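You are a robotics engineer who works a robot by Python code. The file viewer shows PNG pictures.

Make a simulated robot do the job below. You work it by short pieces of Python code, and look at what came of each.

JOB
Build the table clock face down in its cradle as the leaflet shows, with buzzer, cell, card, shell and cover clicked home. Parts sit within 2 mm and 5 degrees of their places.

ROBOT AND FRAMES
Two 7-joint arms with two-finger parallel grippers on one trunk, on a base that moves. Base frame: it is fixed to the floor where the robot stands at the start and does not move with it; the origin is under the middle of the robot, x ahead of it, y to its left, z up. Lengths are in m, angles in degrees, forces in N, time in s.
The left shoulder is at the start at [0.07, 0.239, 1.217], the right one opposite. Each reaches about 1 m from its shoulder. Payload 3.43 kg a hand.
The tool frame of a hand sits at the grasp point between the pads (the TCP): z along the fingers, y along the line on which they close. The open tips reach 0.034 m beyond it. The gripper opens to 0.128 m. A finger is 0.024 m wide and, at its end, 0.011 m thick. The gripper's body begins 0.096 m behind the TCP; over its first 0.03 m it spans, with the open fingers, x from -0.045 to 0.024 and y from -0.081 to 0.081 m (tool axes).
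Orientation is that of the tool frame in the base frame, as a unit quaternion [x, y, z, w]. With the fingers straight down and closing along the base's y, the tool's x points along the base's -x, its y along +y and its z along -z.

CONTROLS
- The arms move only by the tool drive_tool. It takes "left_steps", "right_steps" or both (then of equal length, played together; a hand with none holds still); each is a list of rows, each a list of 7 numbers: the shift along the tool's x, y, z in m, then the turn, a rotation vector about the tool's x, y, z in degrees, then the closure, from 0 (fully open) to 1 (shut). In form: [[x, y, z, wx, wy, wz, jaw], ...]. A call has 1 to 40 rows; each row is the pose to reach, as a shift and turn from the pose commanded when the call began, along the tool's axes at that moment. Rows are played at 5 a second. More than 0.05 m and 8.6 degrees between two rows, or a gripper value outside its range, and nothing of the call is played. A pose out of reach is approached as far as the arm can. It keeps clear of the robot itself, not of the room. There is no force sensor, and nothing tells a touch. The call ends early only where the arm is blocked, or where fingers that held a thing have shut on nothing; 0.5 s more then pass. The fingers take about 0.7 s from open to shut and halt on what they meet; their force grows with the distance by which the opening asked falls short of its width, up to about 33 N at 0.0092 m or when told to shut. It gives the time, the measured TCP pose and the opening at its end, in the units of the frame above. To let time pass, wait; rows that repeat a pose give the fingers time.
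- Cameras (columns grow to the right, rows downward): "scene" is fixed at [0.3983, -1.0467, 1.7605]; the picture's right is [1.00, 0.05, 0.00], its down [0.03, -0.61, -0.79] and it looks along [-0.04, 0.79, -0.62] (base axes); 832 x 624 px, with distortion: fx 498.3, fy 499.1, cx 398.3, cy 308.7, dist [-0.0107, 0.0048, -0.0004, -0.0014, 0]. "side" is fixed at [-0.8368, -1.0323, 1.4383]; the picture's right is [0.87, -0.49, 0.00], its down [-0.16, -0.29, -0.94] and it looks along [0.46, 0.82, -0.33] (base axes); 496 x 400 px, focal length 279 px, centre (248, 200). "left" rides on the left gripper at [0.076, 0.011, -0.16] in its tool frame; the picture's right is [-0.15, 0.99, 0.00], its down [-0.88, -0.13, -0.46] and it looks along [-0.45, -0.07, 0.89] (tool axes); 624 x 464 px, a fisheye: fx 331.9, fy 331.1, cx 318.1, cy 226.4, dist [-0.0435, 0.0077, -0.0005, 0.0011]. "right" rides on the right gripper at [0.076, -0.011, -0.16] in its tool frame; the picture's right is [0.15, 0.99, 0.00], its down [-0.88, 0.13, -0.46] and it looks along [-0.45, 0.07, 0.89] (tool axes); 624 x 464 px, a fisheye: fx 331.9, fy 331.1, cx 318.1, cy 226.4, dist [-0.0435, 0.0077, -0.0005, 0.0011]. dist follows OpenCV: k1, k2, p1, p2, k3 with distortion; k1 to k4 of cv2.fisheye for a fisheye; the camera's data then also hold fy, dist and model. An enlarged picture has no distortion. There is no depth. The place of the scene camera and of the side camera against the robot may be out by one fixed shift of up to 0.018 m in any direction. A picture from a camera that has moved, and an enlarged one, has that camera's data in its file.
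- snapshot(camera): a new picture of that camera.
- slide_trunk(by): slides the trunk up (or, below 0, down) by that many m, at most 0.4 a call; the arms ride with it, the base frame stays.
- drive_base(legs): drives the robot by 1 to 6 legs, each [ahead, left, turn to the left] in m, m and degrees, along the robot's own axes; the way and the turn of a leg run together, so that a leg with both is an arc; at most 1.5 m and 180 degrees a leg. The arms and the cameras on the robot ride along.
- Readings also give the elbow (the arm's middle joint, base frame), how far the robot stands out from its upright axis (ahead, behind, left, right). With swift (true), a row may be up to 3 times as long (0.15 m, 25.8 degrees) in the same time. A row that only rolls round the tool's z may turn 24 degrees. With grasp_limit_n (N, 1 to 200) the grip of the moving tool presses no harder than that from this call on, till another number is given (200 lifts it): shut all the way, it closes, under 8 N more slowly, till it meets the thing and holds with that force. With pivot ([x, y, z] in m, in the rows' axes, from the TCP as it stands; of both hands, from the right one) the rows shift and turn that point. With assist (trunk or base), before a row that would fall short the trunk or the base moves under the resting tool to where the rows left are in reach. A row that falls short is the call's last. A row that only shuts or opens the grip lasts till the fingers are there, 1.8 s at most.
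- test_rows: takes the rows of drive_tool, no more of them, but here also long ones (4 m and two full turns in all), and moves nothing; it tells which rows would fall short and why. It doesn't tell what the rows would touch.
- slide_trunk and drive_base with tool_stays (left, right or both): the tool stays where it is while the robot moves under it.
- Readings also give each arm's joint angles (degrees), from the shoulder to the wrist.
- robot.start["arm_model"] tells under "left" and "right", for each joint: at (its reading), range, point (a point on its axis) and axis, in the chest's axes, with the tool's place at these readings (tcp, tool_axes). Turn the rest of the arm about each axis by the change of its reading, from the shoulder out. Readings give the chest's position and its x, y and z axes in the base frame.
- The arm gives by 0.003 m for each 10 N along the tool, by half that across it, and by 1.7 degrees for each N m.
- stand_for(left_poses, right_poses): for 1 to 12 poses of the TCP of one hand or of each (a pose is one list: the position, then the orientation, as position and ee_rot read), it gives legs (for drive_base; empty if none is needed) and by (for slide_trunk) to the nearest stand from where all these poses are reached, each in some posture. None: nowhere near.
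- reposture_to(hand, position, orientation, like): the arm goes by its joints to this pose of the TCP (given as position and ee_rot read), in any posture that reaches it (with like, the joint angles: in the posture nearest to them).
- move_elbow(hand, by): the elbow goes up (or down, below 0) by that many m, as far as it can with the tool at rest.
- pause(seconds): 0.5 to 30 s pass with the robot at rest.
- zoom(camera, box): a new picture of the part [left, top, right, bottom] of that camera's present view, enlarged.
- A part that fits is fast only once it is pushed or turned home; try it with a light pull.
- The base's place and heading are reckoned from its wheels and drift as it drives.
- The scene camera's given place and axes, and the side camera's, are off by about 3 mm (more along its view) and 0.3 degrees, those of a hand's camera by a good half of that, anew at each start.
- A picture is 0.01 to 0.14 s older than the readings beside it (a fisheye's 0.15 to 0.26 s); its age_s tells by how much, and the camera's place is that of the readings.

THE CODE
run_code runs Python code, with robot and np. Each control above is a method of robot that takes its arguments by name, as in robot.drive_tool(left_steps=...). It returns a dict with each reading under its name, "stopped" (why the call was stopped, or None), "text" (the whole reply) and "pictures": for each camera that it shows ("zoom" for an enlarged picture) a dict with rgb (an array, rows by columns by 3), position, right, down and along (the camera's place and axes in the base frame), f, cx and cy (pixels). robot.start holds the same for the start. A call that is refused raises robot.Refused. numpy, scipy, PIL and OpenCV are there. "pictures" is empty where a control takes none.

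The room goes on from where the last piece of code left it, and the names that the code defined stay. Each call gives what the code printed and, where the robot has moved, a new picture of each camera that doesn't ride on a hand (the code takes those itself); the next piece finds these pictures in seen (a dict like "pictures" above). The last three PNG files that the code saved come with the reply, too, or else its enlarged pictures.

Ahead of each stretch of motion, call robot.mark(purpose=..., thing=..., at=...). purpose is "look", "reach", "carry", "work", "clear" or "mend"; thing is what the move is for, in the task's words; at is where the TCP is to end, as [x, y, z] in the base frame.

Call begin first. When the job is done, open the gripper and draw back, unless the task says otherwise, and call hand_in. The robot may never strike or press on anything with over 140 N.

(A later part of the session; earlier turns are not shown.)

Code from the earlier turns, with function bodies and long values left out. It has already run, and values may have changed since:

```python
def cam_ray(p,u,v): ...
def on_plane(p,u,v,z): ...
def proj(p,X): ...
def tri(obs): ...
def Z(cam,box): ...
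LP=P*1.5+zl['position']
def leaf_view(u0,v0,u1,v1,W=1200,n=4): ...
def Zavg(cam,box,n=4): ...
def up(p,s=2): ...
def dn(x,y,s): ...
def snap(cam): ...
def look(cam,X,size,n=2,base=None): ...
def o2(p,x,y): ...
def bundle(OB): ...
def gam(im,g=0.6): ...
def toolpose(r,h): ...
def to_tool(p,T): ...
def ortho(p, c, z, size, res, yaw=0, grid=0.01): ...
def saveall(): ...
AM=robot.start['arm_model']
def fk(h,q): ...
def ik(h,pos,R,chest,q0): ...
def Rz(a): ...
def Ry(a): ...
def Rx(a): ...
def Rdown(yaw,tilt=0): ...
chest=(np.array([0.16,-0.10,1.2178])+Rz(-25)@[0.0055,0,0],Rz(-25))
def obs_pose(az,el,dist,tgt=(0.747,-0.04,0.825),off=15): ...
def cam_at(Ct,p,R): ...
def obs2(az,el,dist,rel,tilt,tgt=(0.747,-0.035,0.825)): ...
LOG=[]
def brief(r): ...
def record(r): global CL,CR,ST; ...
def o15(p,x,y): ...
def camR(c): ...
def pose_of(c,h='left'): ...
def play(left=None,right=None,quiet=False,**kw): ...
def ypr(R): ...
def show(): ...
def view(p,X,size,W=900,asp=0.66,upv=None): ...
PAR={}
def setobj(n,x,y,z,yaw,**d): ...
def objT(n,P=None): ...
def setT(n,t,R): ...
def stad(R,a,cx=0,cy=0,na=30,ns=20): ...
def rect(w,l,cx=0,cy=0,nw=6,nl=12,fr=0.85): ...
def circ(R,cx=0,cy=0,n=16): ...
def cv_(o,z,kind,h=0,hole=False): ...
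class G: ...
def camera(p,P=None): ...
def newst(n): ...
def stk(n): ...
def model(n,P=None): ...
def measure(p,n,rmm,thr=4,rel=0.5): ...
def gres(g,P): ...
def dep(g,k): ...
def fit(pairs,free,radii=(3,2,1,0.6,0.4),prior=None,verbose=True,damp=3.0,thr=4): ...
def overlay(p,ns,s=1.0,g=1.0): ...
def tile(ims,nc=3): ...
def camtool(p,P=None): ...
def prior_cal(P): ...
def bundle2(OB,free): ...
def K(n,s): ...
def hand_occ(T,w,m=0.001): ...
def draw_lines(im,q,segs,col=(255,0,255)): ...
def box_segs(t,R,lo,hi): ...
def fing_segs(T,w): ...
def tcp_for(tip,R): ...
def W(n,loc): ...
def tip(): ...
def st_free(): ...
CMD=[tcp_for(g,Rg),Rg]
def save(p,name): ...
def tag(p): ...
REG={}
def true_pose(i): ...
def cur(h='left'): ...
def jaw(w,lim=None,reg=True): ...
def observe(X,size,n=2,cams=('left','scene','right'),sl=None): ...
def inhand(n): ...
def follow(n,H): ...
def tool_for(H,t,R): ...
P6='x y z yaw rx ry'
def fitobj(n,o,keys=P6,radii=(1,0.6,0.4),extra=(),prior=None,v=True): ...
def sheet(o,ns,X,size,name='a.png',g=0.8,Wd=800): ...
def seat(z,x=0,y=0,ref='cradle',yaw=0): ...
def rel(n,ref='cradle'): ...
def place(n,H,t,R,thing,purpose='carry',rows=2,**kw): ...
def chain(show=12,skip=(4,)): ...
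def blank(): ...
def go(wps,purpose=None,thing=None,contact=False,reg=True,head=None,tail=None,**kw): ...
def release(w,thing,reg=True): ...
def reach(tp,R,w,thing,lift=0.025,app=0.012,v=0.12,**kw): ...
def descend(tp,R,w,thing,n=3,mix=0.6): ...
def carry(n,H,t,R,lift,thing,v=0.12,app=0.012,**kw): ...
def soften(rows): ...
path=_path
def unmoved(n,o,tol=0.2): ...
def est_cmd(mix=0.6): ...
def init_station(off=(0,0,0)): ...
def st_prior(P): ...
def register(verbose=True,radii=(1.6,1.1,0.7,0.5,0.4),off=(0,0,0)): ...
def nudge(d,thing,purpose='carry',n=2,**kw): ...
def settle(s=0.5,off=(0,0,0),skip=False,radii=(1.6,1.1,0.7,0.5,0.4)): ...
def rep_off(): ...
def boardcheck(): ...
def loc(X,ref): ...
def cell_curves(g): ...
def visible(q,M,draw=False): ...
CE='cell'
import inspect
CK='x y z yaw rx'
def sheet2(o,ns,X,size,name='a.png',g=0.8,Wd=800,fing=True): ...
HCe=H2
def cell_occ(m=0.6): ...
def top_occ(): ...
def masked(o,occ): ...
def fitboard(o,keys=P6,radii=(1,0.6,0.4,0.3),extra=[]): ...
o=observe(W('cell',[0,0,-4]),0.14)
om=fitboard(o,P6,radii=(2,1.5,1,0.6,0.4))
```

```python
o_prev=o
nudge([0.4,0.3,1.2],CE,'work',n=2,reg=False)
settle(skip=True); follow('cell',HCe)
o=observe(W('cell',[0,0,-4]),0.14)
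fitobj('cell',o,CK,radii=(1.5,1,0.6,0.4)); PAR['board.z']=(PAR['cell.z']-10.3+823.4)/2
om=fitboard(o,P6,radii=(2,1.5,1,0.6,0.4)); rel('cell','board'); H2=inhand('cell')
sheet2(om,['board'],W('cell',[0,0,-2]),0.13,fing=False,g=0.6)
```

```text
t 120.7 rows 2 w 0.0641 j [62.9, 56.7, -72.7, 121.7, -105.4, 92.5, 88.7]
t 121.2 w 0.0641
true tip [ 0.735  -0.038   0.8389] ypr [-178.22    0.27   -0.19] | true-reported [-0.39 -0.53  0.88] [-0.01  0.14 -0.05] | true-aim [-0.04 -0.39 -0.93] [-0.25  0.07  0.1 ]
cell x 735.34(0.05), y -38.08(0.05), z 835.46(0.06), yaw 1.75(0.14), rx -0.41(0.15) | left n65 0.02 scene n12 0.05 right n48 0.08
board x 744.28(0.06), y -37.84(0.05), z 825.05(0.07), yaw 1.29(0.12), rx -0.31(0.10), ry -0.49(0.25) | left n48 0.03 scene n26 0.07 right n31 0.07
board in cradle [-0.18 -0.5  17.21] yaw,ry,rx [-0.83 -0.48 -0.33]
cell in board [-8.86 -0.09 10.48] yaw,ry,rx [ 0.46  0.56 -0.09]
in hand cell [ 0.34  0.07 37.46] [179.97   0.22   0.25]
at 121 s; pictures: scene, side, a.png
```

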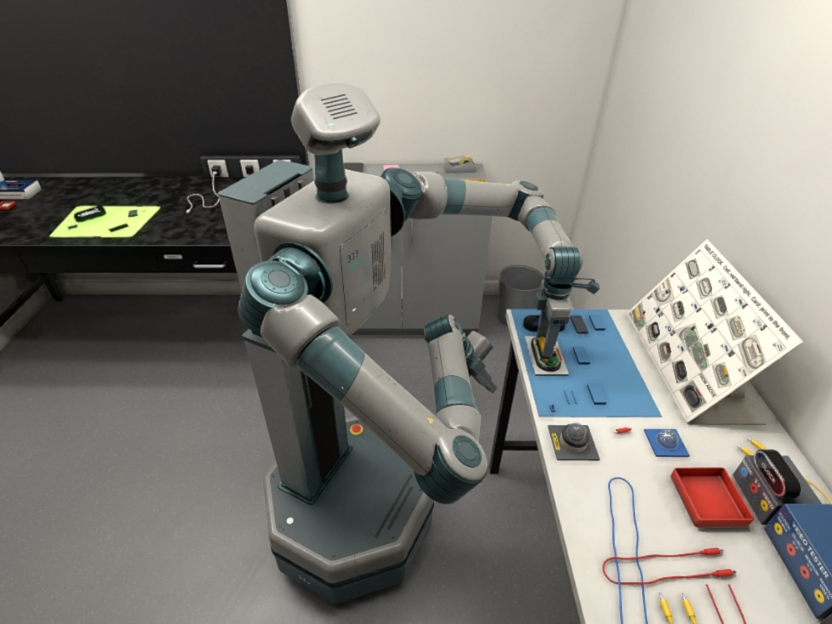

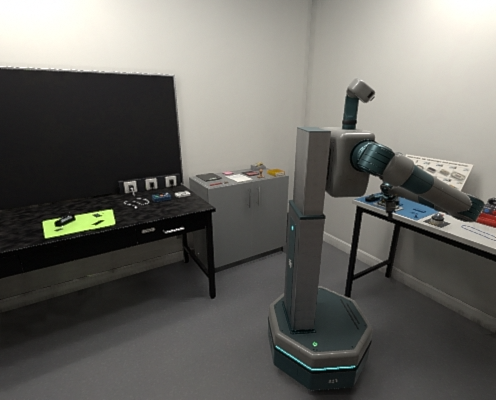

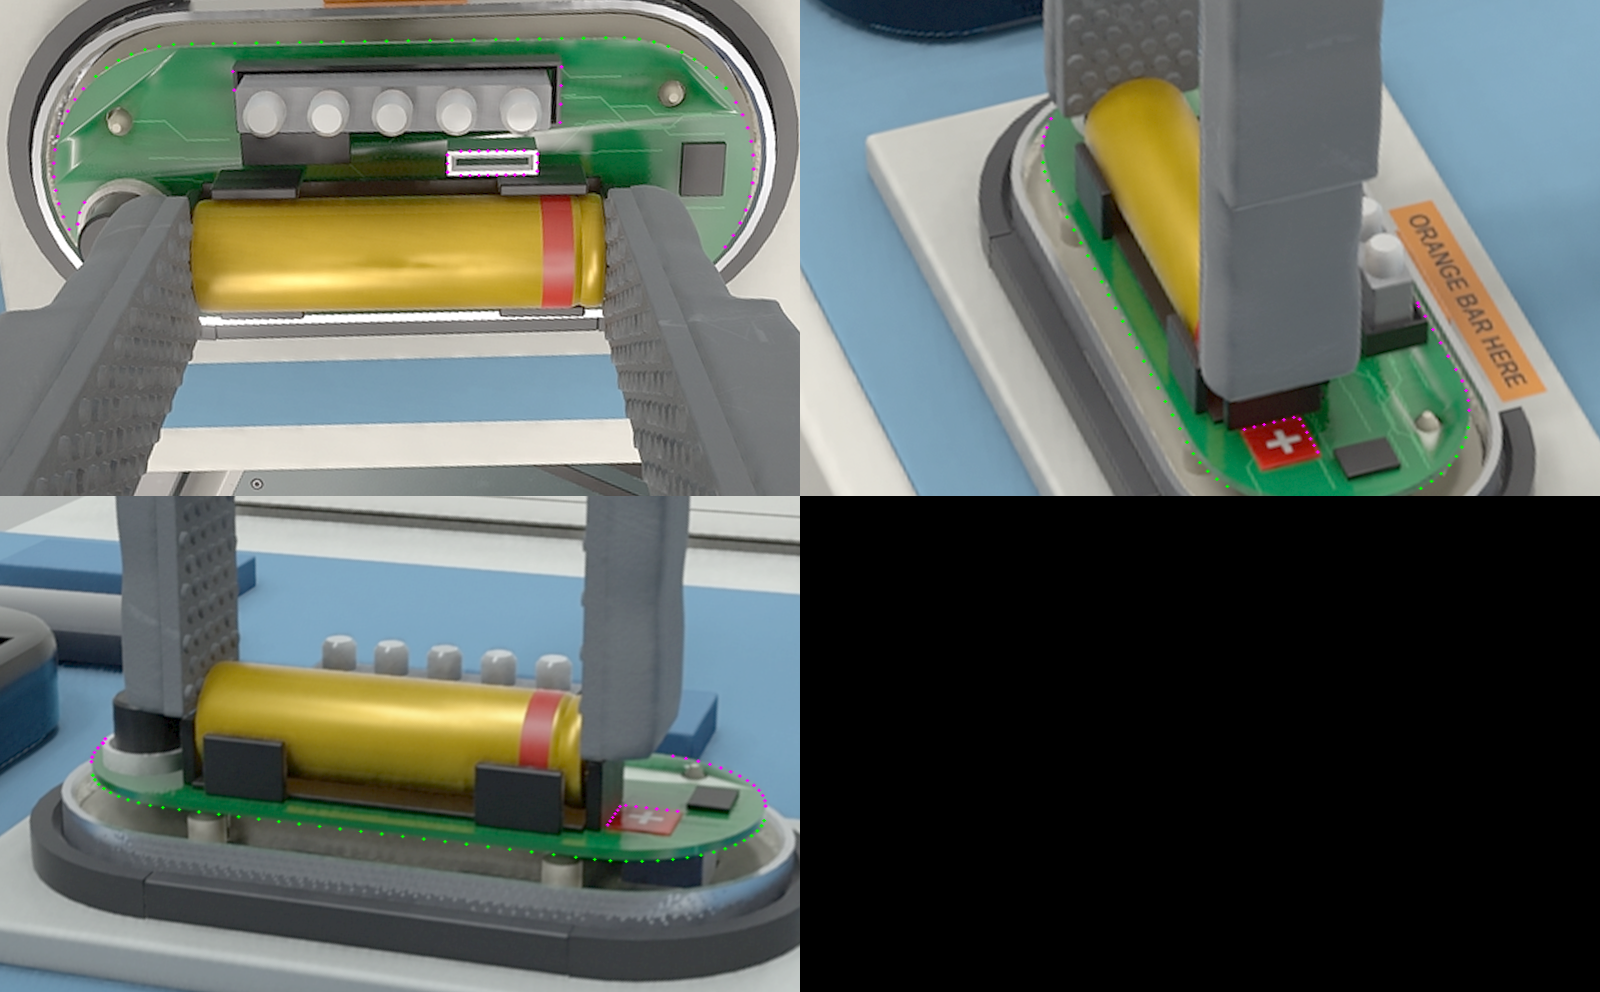

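```python
nudge([0.1,0.3,-3.3],CE,'work',n=3,reg=False)
release(0.072,CE)
setT('board',*seat(15.2,0,0,yaw=-0.6)); setT('cell',*seat(10.3,-9,0,ref='board')); PAR['cell.ry']=0
o=observe(W('cell',[0,0,-4]),0.14)
fitobj('cell',o,CK,radii=(1.5,1,0.6,0.4))
om=fitboard(o,P6,radii=(1.5,1,0.6,0.4)); rel('cell','board')
sheet2(om,['board'],W('cell',[0,0,-2]),0.13,fing=False,g=0.6)
```

```text
t 121.9 rows 3 w 0.0641 j [62.7, 56.8, -72.8, 121.5, -105.7, 92.3, 88.5]
t 122.5 w 0.0723
true tip [ 0.7346 -0.0372  0.8365] ypr [-178.21    0.32   -0.16] | true-reported [-0.82  0.8   1.2 ] [0.02 0.11 0.08] | true-aim [-0.49  0.06 -0.01] [-0.23  0.11  0.11]
cell x 735.65(0.04), y -37.57(0.04), z 833.21(0.06), yaw 1.76(0.12), rx 0.05(0.18) | left n104 0.03 scene n18 0.04 right n45 0.09
board x 744.64(0.07), y -37.23(0.06), z 822.98(0.09), yaw 1.23(0.13), rx 0.12(0.12), ry -0.42(0.32) | left n41 0.02 scene n19 0.10 right n29 0.18
board in cradle [ 0.21  0.1  15.14] yaw,ry,rx [-0.89 -0.42  0.11]
cell in board [-8.92 -0.12 10.3 ] yaw,ry,rx [ 0.54  0.42 -0.06]
at 123 s; pictures: scene, side, a.png
```

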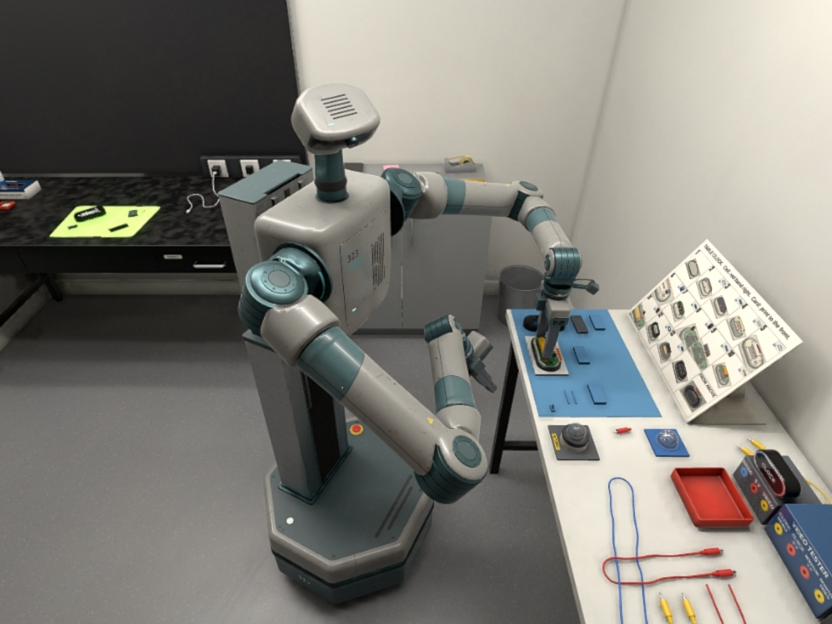

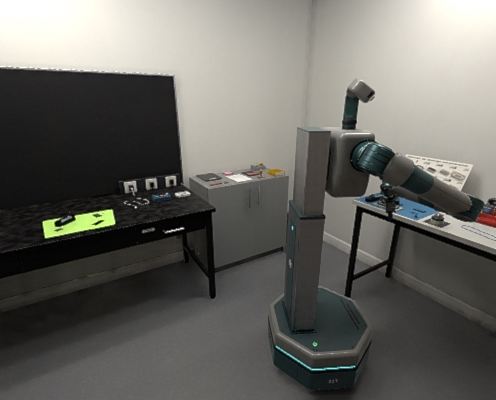

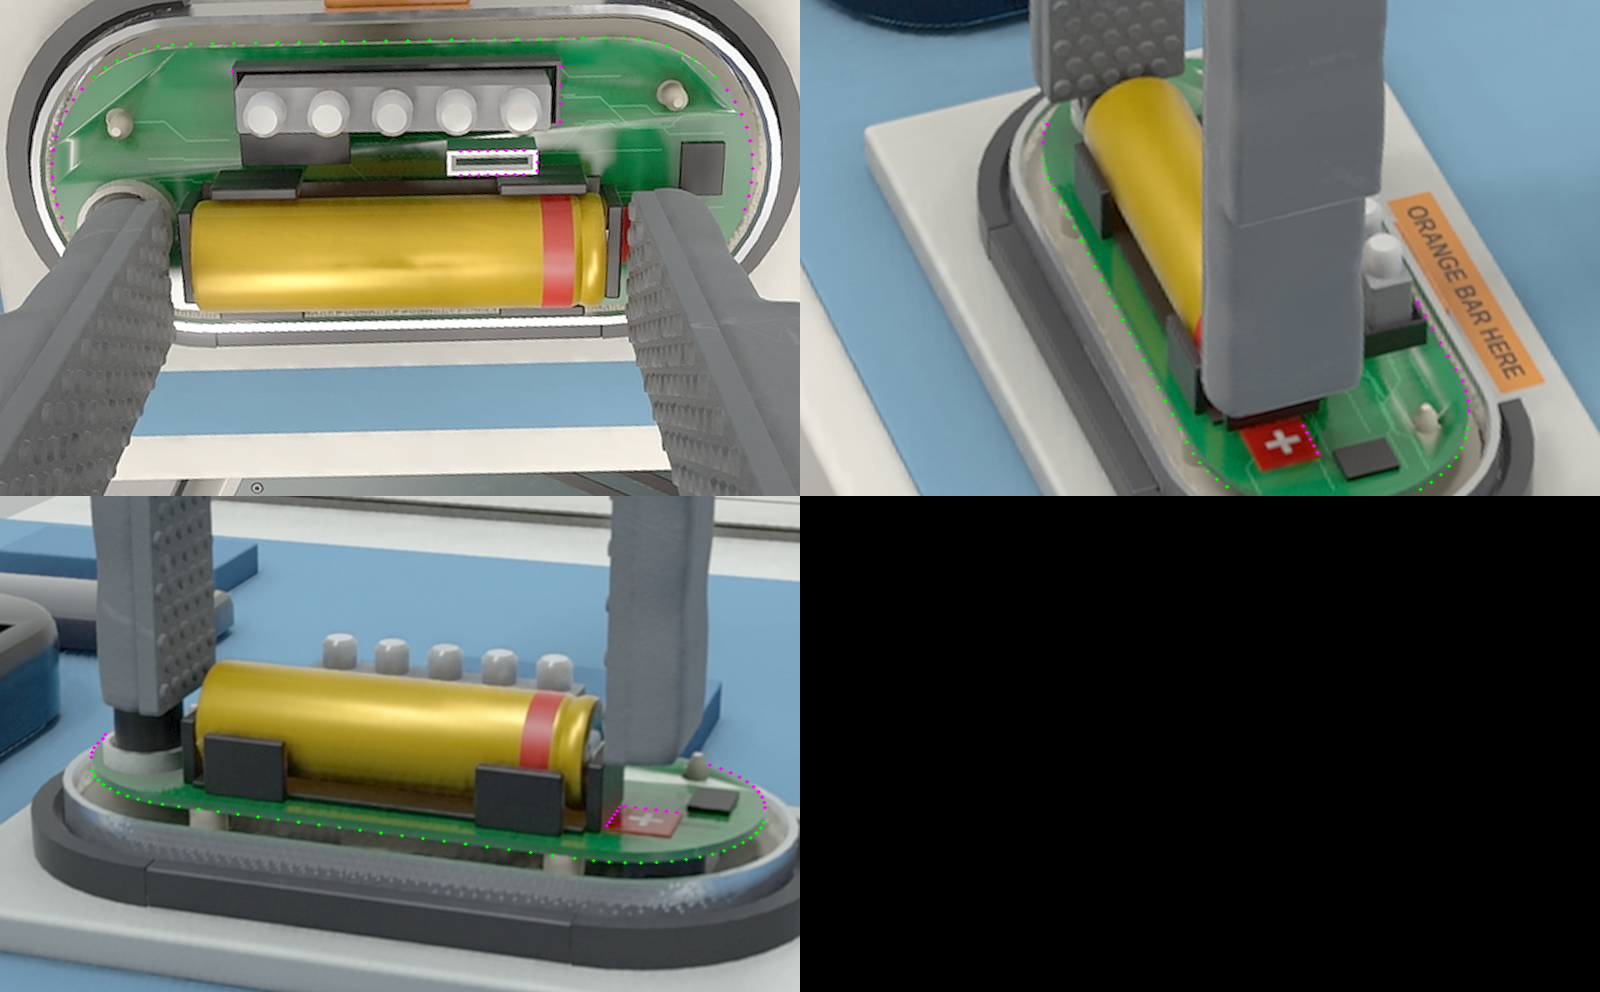

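```python
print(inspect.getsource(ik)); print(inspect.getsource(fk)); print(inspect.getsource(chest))
print([j['range'] for j in AM['left']['joints']] if 'joints' in AM['left'] else AM['left'])
print(LP)
print({k:v for k,v in ST.items() if k not in('pictures','text')})
APEX=np.array([0.0115,0,0.034])
def tcp_apex(X,R,ap=None): return np.array(X)-R@(APEX if ap is None else ap)
RT=Rdown(182.1,42)
for nm,X in (('stand',W('card',[0,0,-4])),('sock',W('board',[5.2,-15,11]))):
    p0,R0_=cur()
    rows=path('left',[(p0+[0,0,0.03],R0_,None),(tcp_apex(X+[0,0,0.04],RT),RT,0.02),(tcp_apex(X,RT),RT,0.02)],v=0.12,w=25)
    print(nm,len(rows),robot.test_rows(left_steps=rows)['text'])
```

```text
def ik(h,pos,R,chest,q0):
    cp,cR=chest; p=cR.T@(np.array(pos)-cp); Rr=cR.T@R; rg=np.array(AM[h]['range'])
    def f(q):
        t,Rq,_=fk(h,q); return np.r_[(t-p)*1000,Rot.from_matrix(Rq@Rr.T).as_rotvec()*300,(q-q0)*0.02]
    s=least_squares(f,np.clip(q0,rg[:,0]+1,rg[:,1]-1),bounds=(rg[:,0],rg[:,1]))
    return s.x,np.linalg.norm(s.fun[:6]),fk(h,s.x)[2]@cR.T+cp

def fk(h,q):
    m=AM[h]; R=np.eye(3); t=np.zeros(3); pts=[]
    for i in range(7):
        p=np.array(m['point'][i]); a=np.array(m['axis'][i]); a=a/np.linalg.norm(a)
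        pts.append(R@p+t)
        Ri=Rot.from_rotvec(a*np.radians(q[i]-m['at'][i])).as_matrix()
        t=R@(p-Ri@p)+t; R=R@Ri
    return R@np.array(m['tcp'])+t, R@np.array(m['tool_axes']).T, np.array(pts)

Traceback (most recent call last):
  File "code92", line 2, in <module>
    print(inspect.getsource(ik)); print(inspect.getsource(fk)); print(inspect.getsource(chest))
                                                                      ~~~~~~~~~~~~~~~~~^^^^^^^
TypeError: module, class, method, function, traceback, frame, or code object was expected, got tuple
at 123 s; pictures: none, as the robot has not moved
```

```python
print(AM['left']['range'])
print(LP)
print({k:v for k,v in ST.items() if k not in('pictures','text')})
APEX=np.array([0.0115,0,0.034])
def tcp_apex(X,R,ap=None): return np.array(X)-R@(APEX if ap is None else ap)
RT=Rdown(182.1,42)
for nm,X in (('stand',W('card',[0,0,-4])),('sock',W('board',[5.2,-15,11]))):
    p0,R0_=cur()
    rows=path('left',[(p0+[0,0,0.03],R0_,None),(tcp_apex(X+[0,0,0.04],RT),RT,0.02),(tcp_apex(X,RT),RT,0.02)],v=0.12,w=25)
    print(nm,len(rows),robot.test_rows(left_steps=rows)['text'])
```

```text
[[-66.0, 170.0], [-23.0, 147.0], [-147.0, 147.0], [2.0, 144.0], [-164.0, 164.0], [-115.0, 115.0], [-172.0, 172.0]]
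[[ 1.125   0.0993  1.1212]
 [ 1.1384 -0.294   1.1243]
 [ 1.0009 -0.3029  0.8851]
 [ 0.9875  0.0904  0.882 ]]
{'stopped': None, 'time': 122.5, 'left_position': [0.7337, -0.0379, 0.8732], 'left_ee_rot': [1.0, 0.014, -0.002, 0.001], 'left_gripper_width': 0.0723, 'left_joint angles': [62.6, 56.8, -72.8, 121.6, -105.7, 92.3, 88.5], 'left_elbow': [0.6816, 0.2972, 1.1046], 'right_position': [0.5713, -0.1709, 0.8311], 'right_ee_rot': [0.403, 0.87, 0.2, 0.201], 'right_gripper_width': 0.0001, 'right_joint angles': [64.2, 10.7, -102.0, 129.4, -152.2, 85.5, -34.3], 'right_elbow': [0.4539, -0.551, 1.0238], "left joints allow a turn about the tool's z of": [260.0, -80.0], 'trunk travel left (down, up)': [-0.697, 0.243], 'robot x, y, heading': [0.1633, -0.1042, -24.5], 'stands out': [0.591, 0.299, 0.659, 0.366], 'chest position': [0.1662, -0.1027, 1.2165], 'chest axes': [[0.9093, -0.4162, -0.0036], [0.4162, 0.9093, -0.0014], [0.0038, -0.0002, 1.0]]}
stand 15 every row is in reach
sock 15 every row is in reach
at 123 s; pictures: scene, side
```

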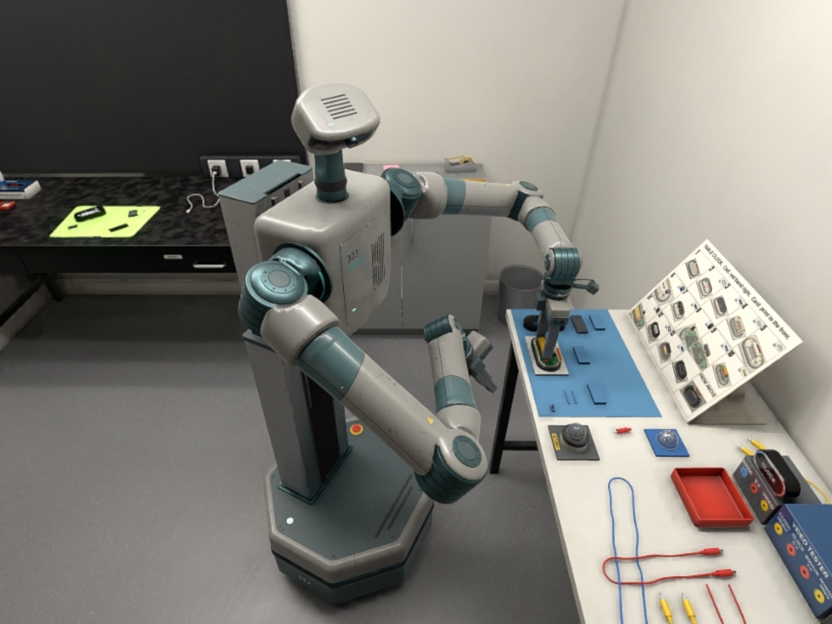

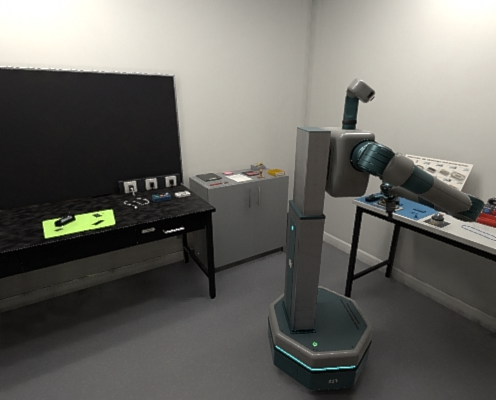

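```python
ch=(np.array(ST['chest position']),np.array(ST['chest axes']).T); q0=np.array(ST['left_joint angles'])
nL=np.cross(LP[1]-LP[0],LP[3]-LP[0]); nL/=np.linalg.norm(nL); nL*=-np.sign(nL[0])
for nm,X in (('stand',W('card',[0,0,-4])),('sock',W('board',[5.2,-15,11]))):
    for R_ in (RT,):
        p=tcp_apex(X,R_); q,e,pts=ik('left',p,R_,ch,q0); cam=p+R_@[.076,.011,-.16]
        print(nm,q.round(0),round(e,2),'elbow',pts[3].round(3),'wrist',pts[5].round(3),'d',((pts[5]-LP[0])@nL).round(3),'cam',cam.round(3),((cam-LP[0])@nL).round(3))
oc=observe(W('card',[0,0,-6]),0.06,n=4)
ims=[]
for c,p in oc.items():
    v=view(p,W('card',[0,0,-7]),0.045,800,0.62,upv=[0,0,1]); v['occ']=p['occ']; ims.append(overlay(v,['card','cstand'],1,0.6))
ims.append(gam(view(oc['scene'],W('card',[0,0,-7]),0.045,800,0.62,upv=[0,0,1])['rgb'],0.6))
save(tile(ims,2),'a.png')
p0,R0_=cur(); w=ST['left_gripper_width']; ims=[]
for sg in (1,-1):
    X=p0+R0_@[0,sg*(w/2+0.003),0.031]
    of=observe(X,0.05,n=3)
    for c,p in of.items():
        v=view(p,X,0.042,620,0.8,upv=[1,0,0] if c=='left' else [0,0,1]); ims.append(draw_lines(gam(v['rgb'],0.7),v,fing_segs(cur(),w),(0,255,0)))
save(tile(ims,3),'b.png')
save(leaf_view(0.0,0.55,0.62,1.0,1500,3),'c.png')
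```

```text
stand [ 62.  23. -66.  65. -80. 107.  69.] 0.01 elbow [0.715 0.061 1.038] wrist [ 0.902 -0.22   1.019] d 0.151 cam [ 0.907 -0.23   0.911] 0.092
sock [ 60.  43. -66.  78. -74. 110.  64.] 0.01 elbow [0.706 0.214 1.064] wrist [ 0.922 -0.046  1.042] d 0.14 cam [ 0.928 -0.057  0.935] 0.082
at 123 s; pictures: a.png, b.png, c.png
```

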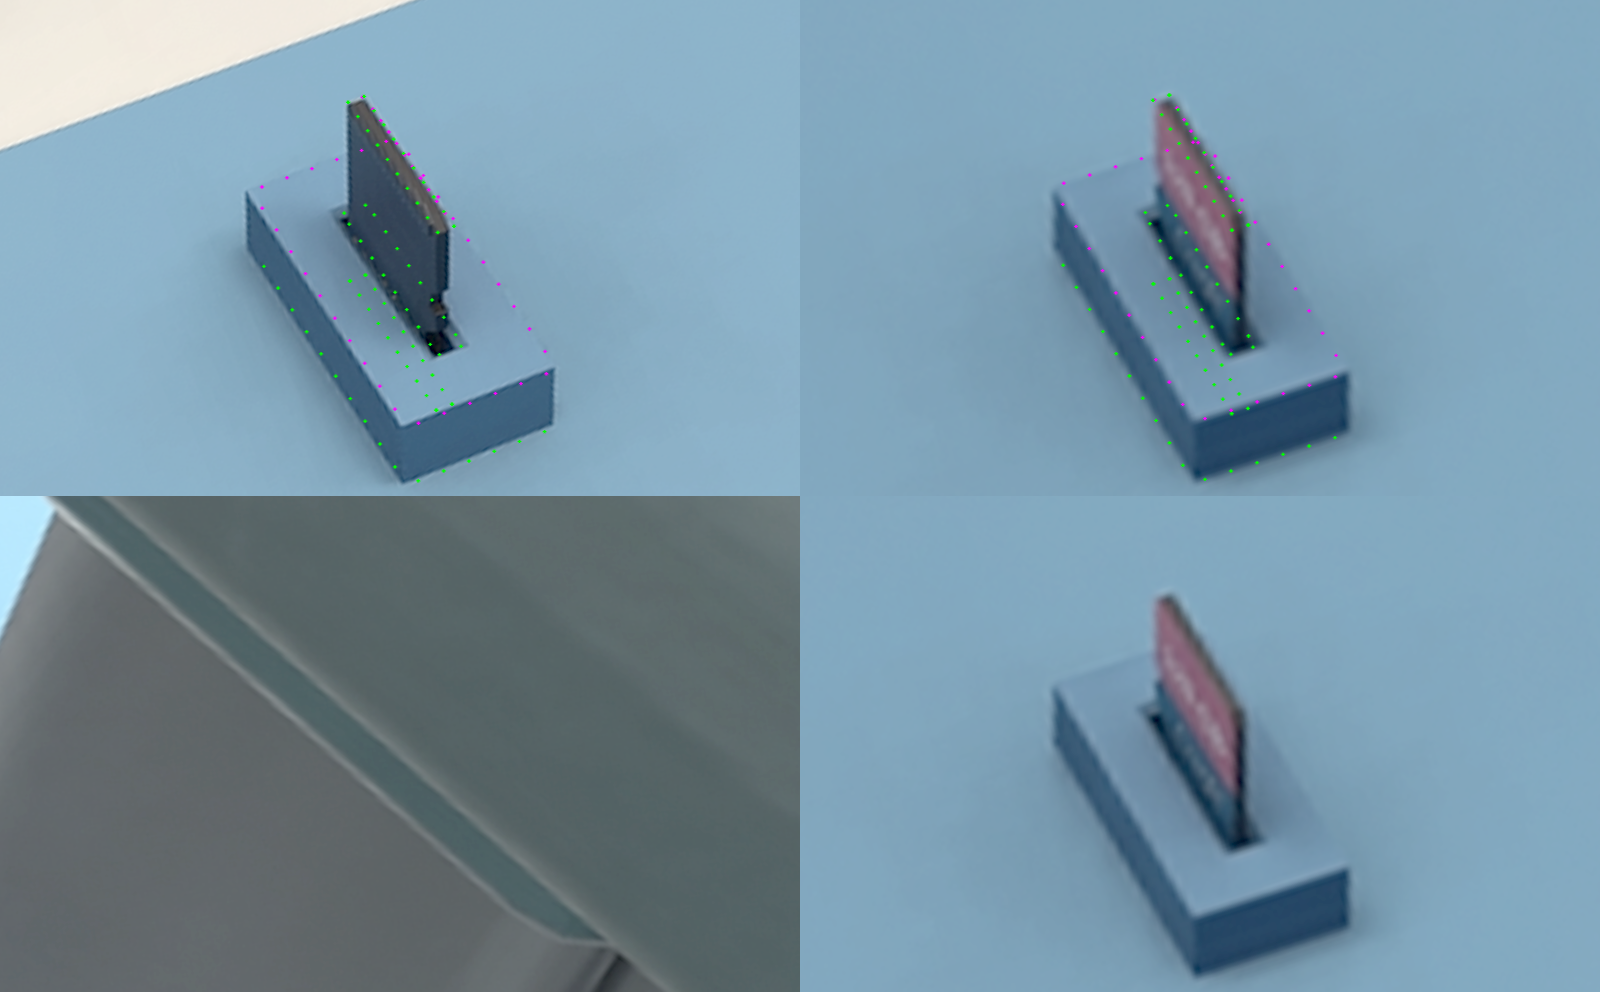

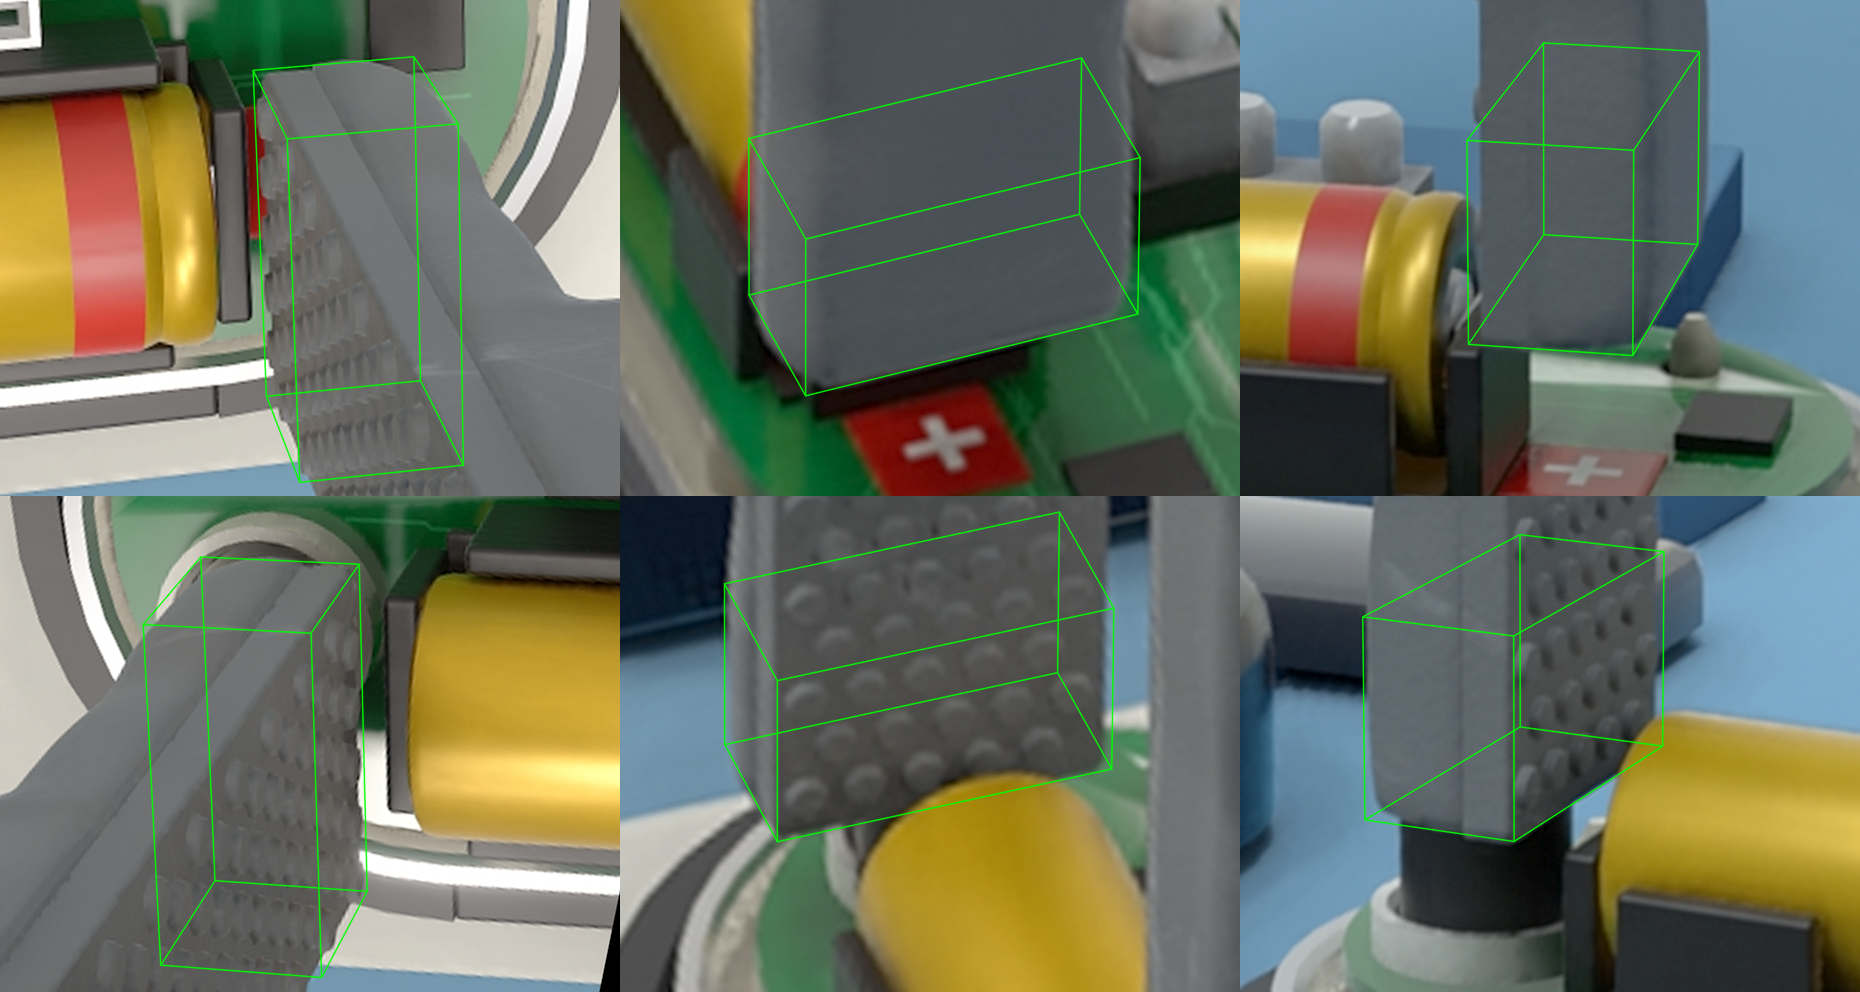

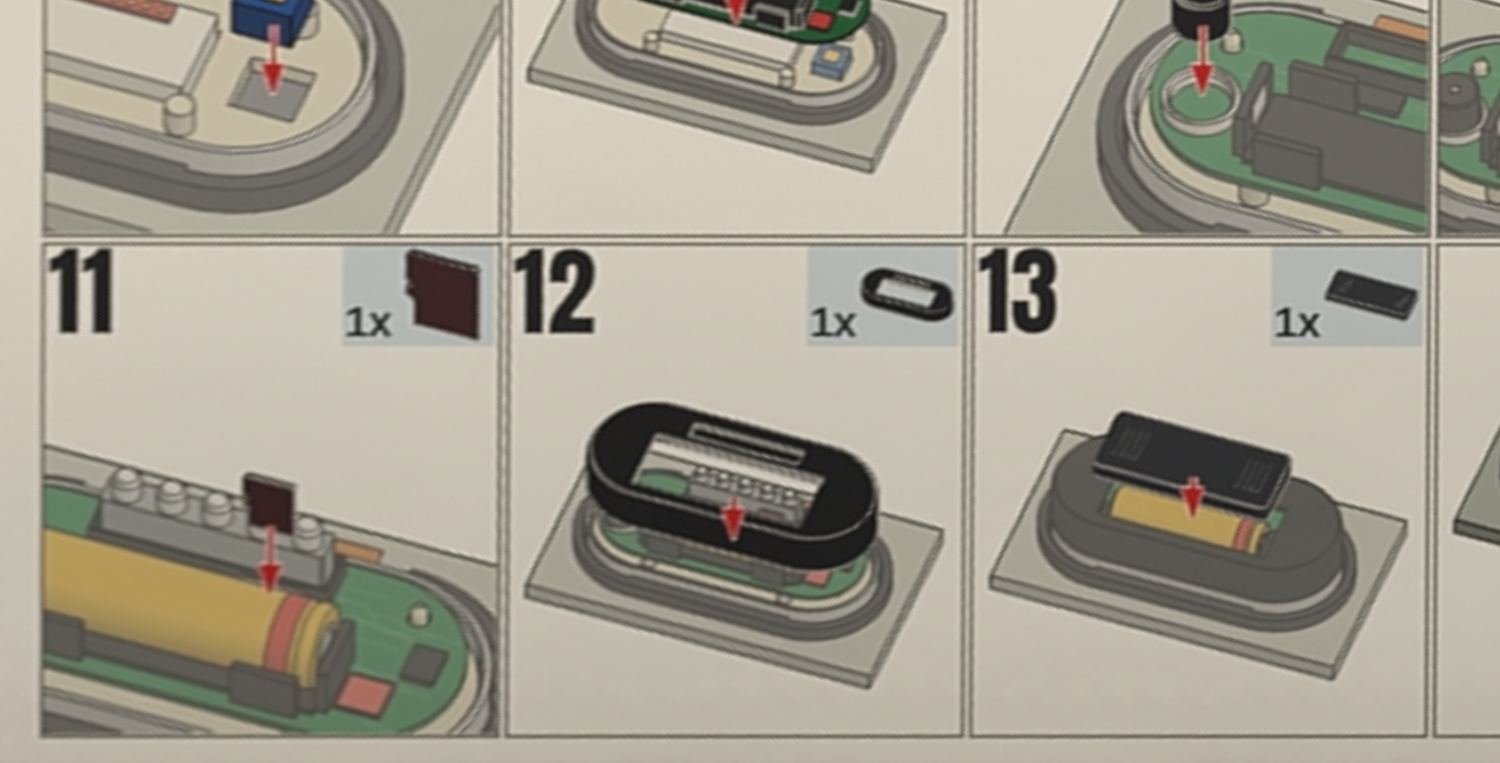

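```python
CA='card'
APEX=np.array([0.0117,0,0.0336])
def apex(): p,R=cur(); return p+R@APEX
est_cmd(0.5); p0,R0_=CMD
Xc=W('card',[0,0,0])
go([(p0+[0,0,0.026],R0_,None),(tcp_apex(Xc+[0,0,0.032],RT),RT,0.021),(tcp_apex(Xc+[0,0,0.006],RT),RT,0.021)],'reach',CA,contact=True,v=0.12,w=28,blend=0.014,reg=False)
print(rep_off()*1e3, ST['trunk travel left (down, up)'], ST['right_position'])
settle(off=rep_off(),radii=(2.5,1.6,1.1,0.7,0.5,0.4))
print('apex in card',loc(apex(),'card'))
oc=observe(W('card',[0,0,0]),0.07,n=3,cams=('left','scene'))
def sheet3(o,ns,X,size,name='a.png',g=0.6,Wd=900,asp=0.9):
    ims=[]
    for c,p in o.items():
        v=view(p,X,size,Wd,asp,upv=[0,0,1]); v['occ']=p.get('occ',[]); im=overlay(v,ns,1,g)
        ims.append(draw_lines(im,v,fing_segs(cur(),ST['left_gripper_width']),(0,255,0)))
    save(tile(ims,2),name)
sheet3(oc,['card','cstand'],W('card',[0,0,0]),0.055)
save(CL,'b.png'); save(np.zeros((8,8,3),np.uint8),'c.png')
```

```text
t 125.9 rows 14 w 0.0198 j [67.1, 25.5, -75.3, 68.1, -71.9, 101.9, 70.1]
[-1.9863 -0.8125  1.1004] [-0.697, 0.243] [0.5712, -0.1711, 0.8312]
t 126.4 w 0.0198
true tip [ 0.7173 -0.226   0.8298] ypr [-177.64   41.99   -1.93] | true-reported [-1.91 -0.17  1.35] [-0.3   0.2  -0.33] | true-aim [-3.16  0.23  1.87] [-0.35  0.02 -0.34]
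apex in card [-3.1514  0.2436  7.8652]
at 126 s; pictures: scene, side, a.png, b.png, c.png
```

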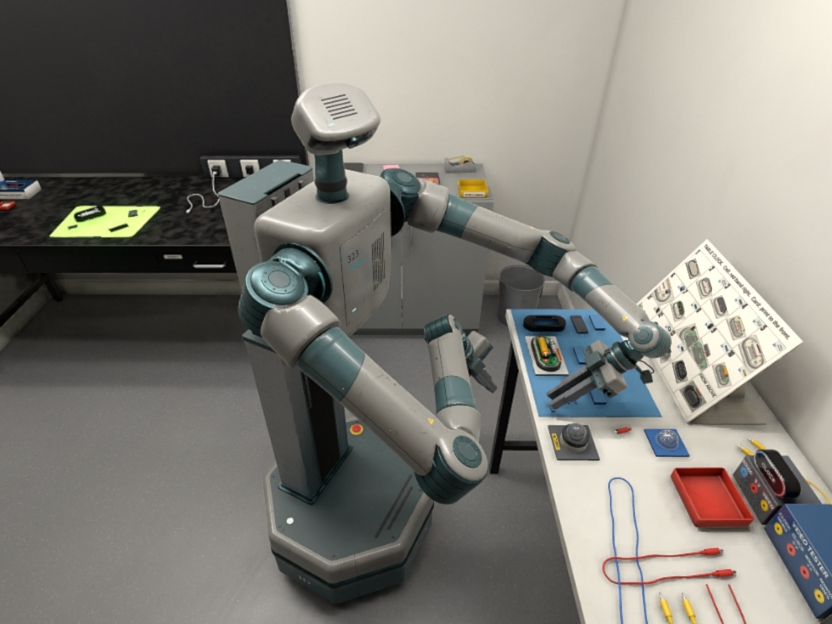

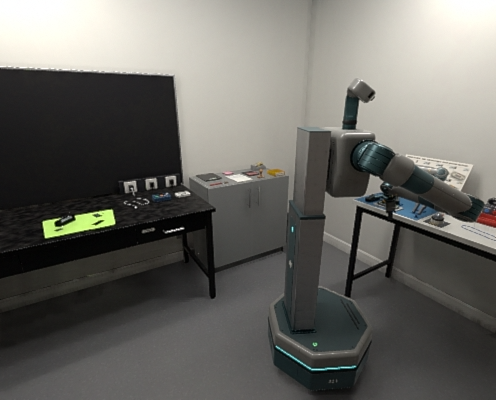

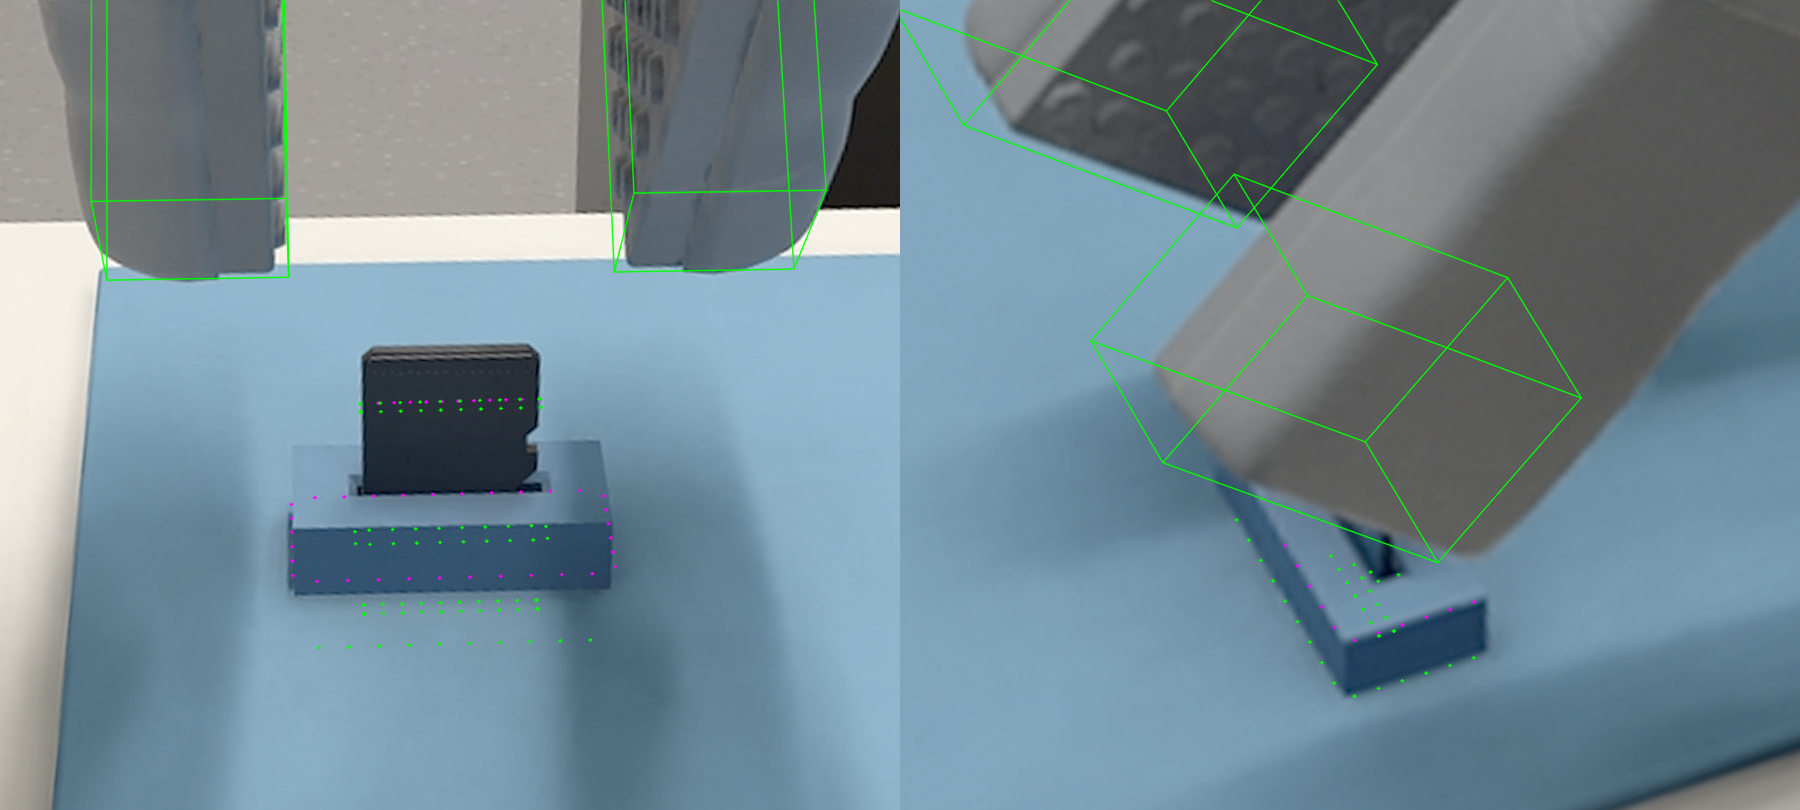

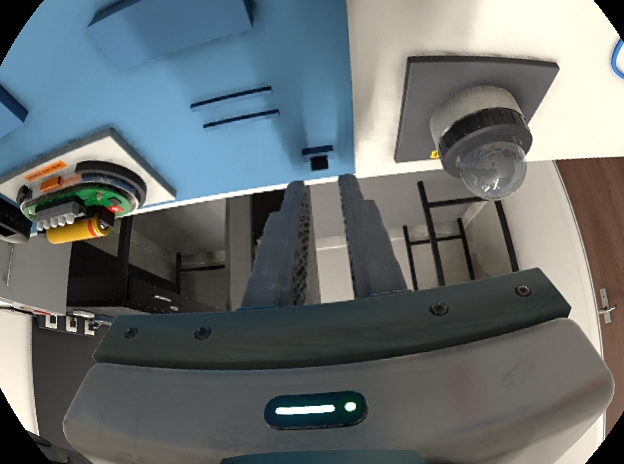

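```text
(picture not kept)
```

```python
register(True,(1.6,1.1,0.7,0.5,0.4),off=np.array([0,0.2,-0.2])/1e3)
print('apex in card',loc(apex(),'card'))
sheet3(oc,['card','cstand'],W('card',[0,0,0]),0.055)
save(tile([overlay(p,[n],1,0.8) for p,n in REG[len(LOG)]],3),'b.png')
```

```text
l90/cradle n126 0.03 | l90/cstand n26 0.02 | l90/stand2 n40 0.09 | l90/mat n66 0.06 | r90/cradle n100 0.07 | r90/shell n92 0.01
st.l90.0 1.06(0.06), st.l90.1 -0.57(0.14), st.l90.2 -0.74(0.05), st.l90.3 1.68(0.65), st.l90.4 -3.89(0.28), st.l90.5 -0.98(0.23), st.r90.0 -1.34(0.19), st.r90.1 -1.10(0.35), st.r90.2 1.34(0.33), st.r90.3 -0.92(0.93), st.r90.4 2.80(0.81), st.r90.5 -0.65(0.51)
true tip [ 0.7202 -0.2262  0.8279] ypr [-177.44   41.67   -1.64] | true-reported [ 1.01 -0.36 -0.56] [ 0.12 -0.12 -0.18] | true-aim [-0.24  0.04 -0.03] [ 0.07 -0.3  -0.19]
apex in card [-0.1939  0.0275  6.0147]
at 126 s; pictures: a.png, b.png
```

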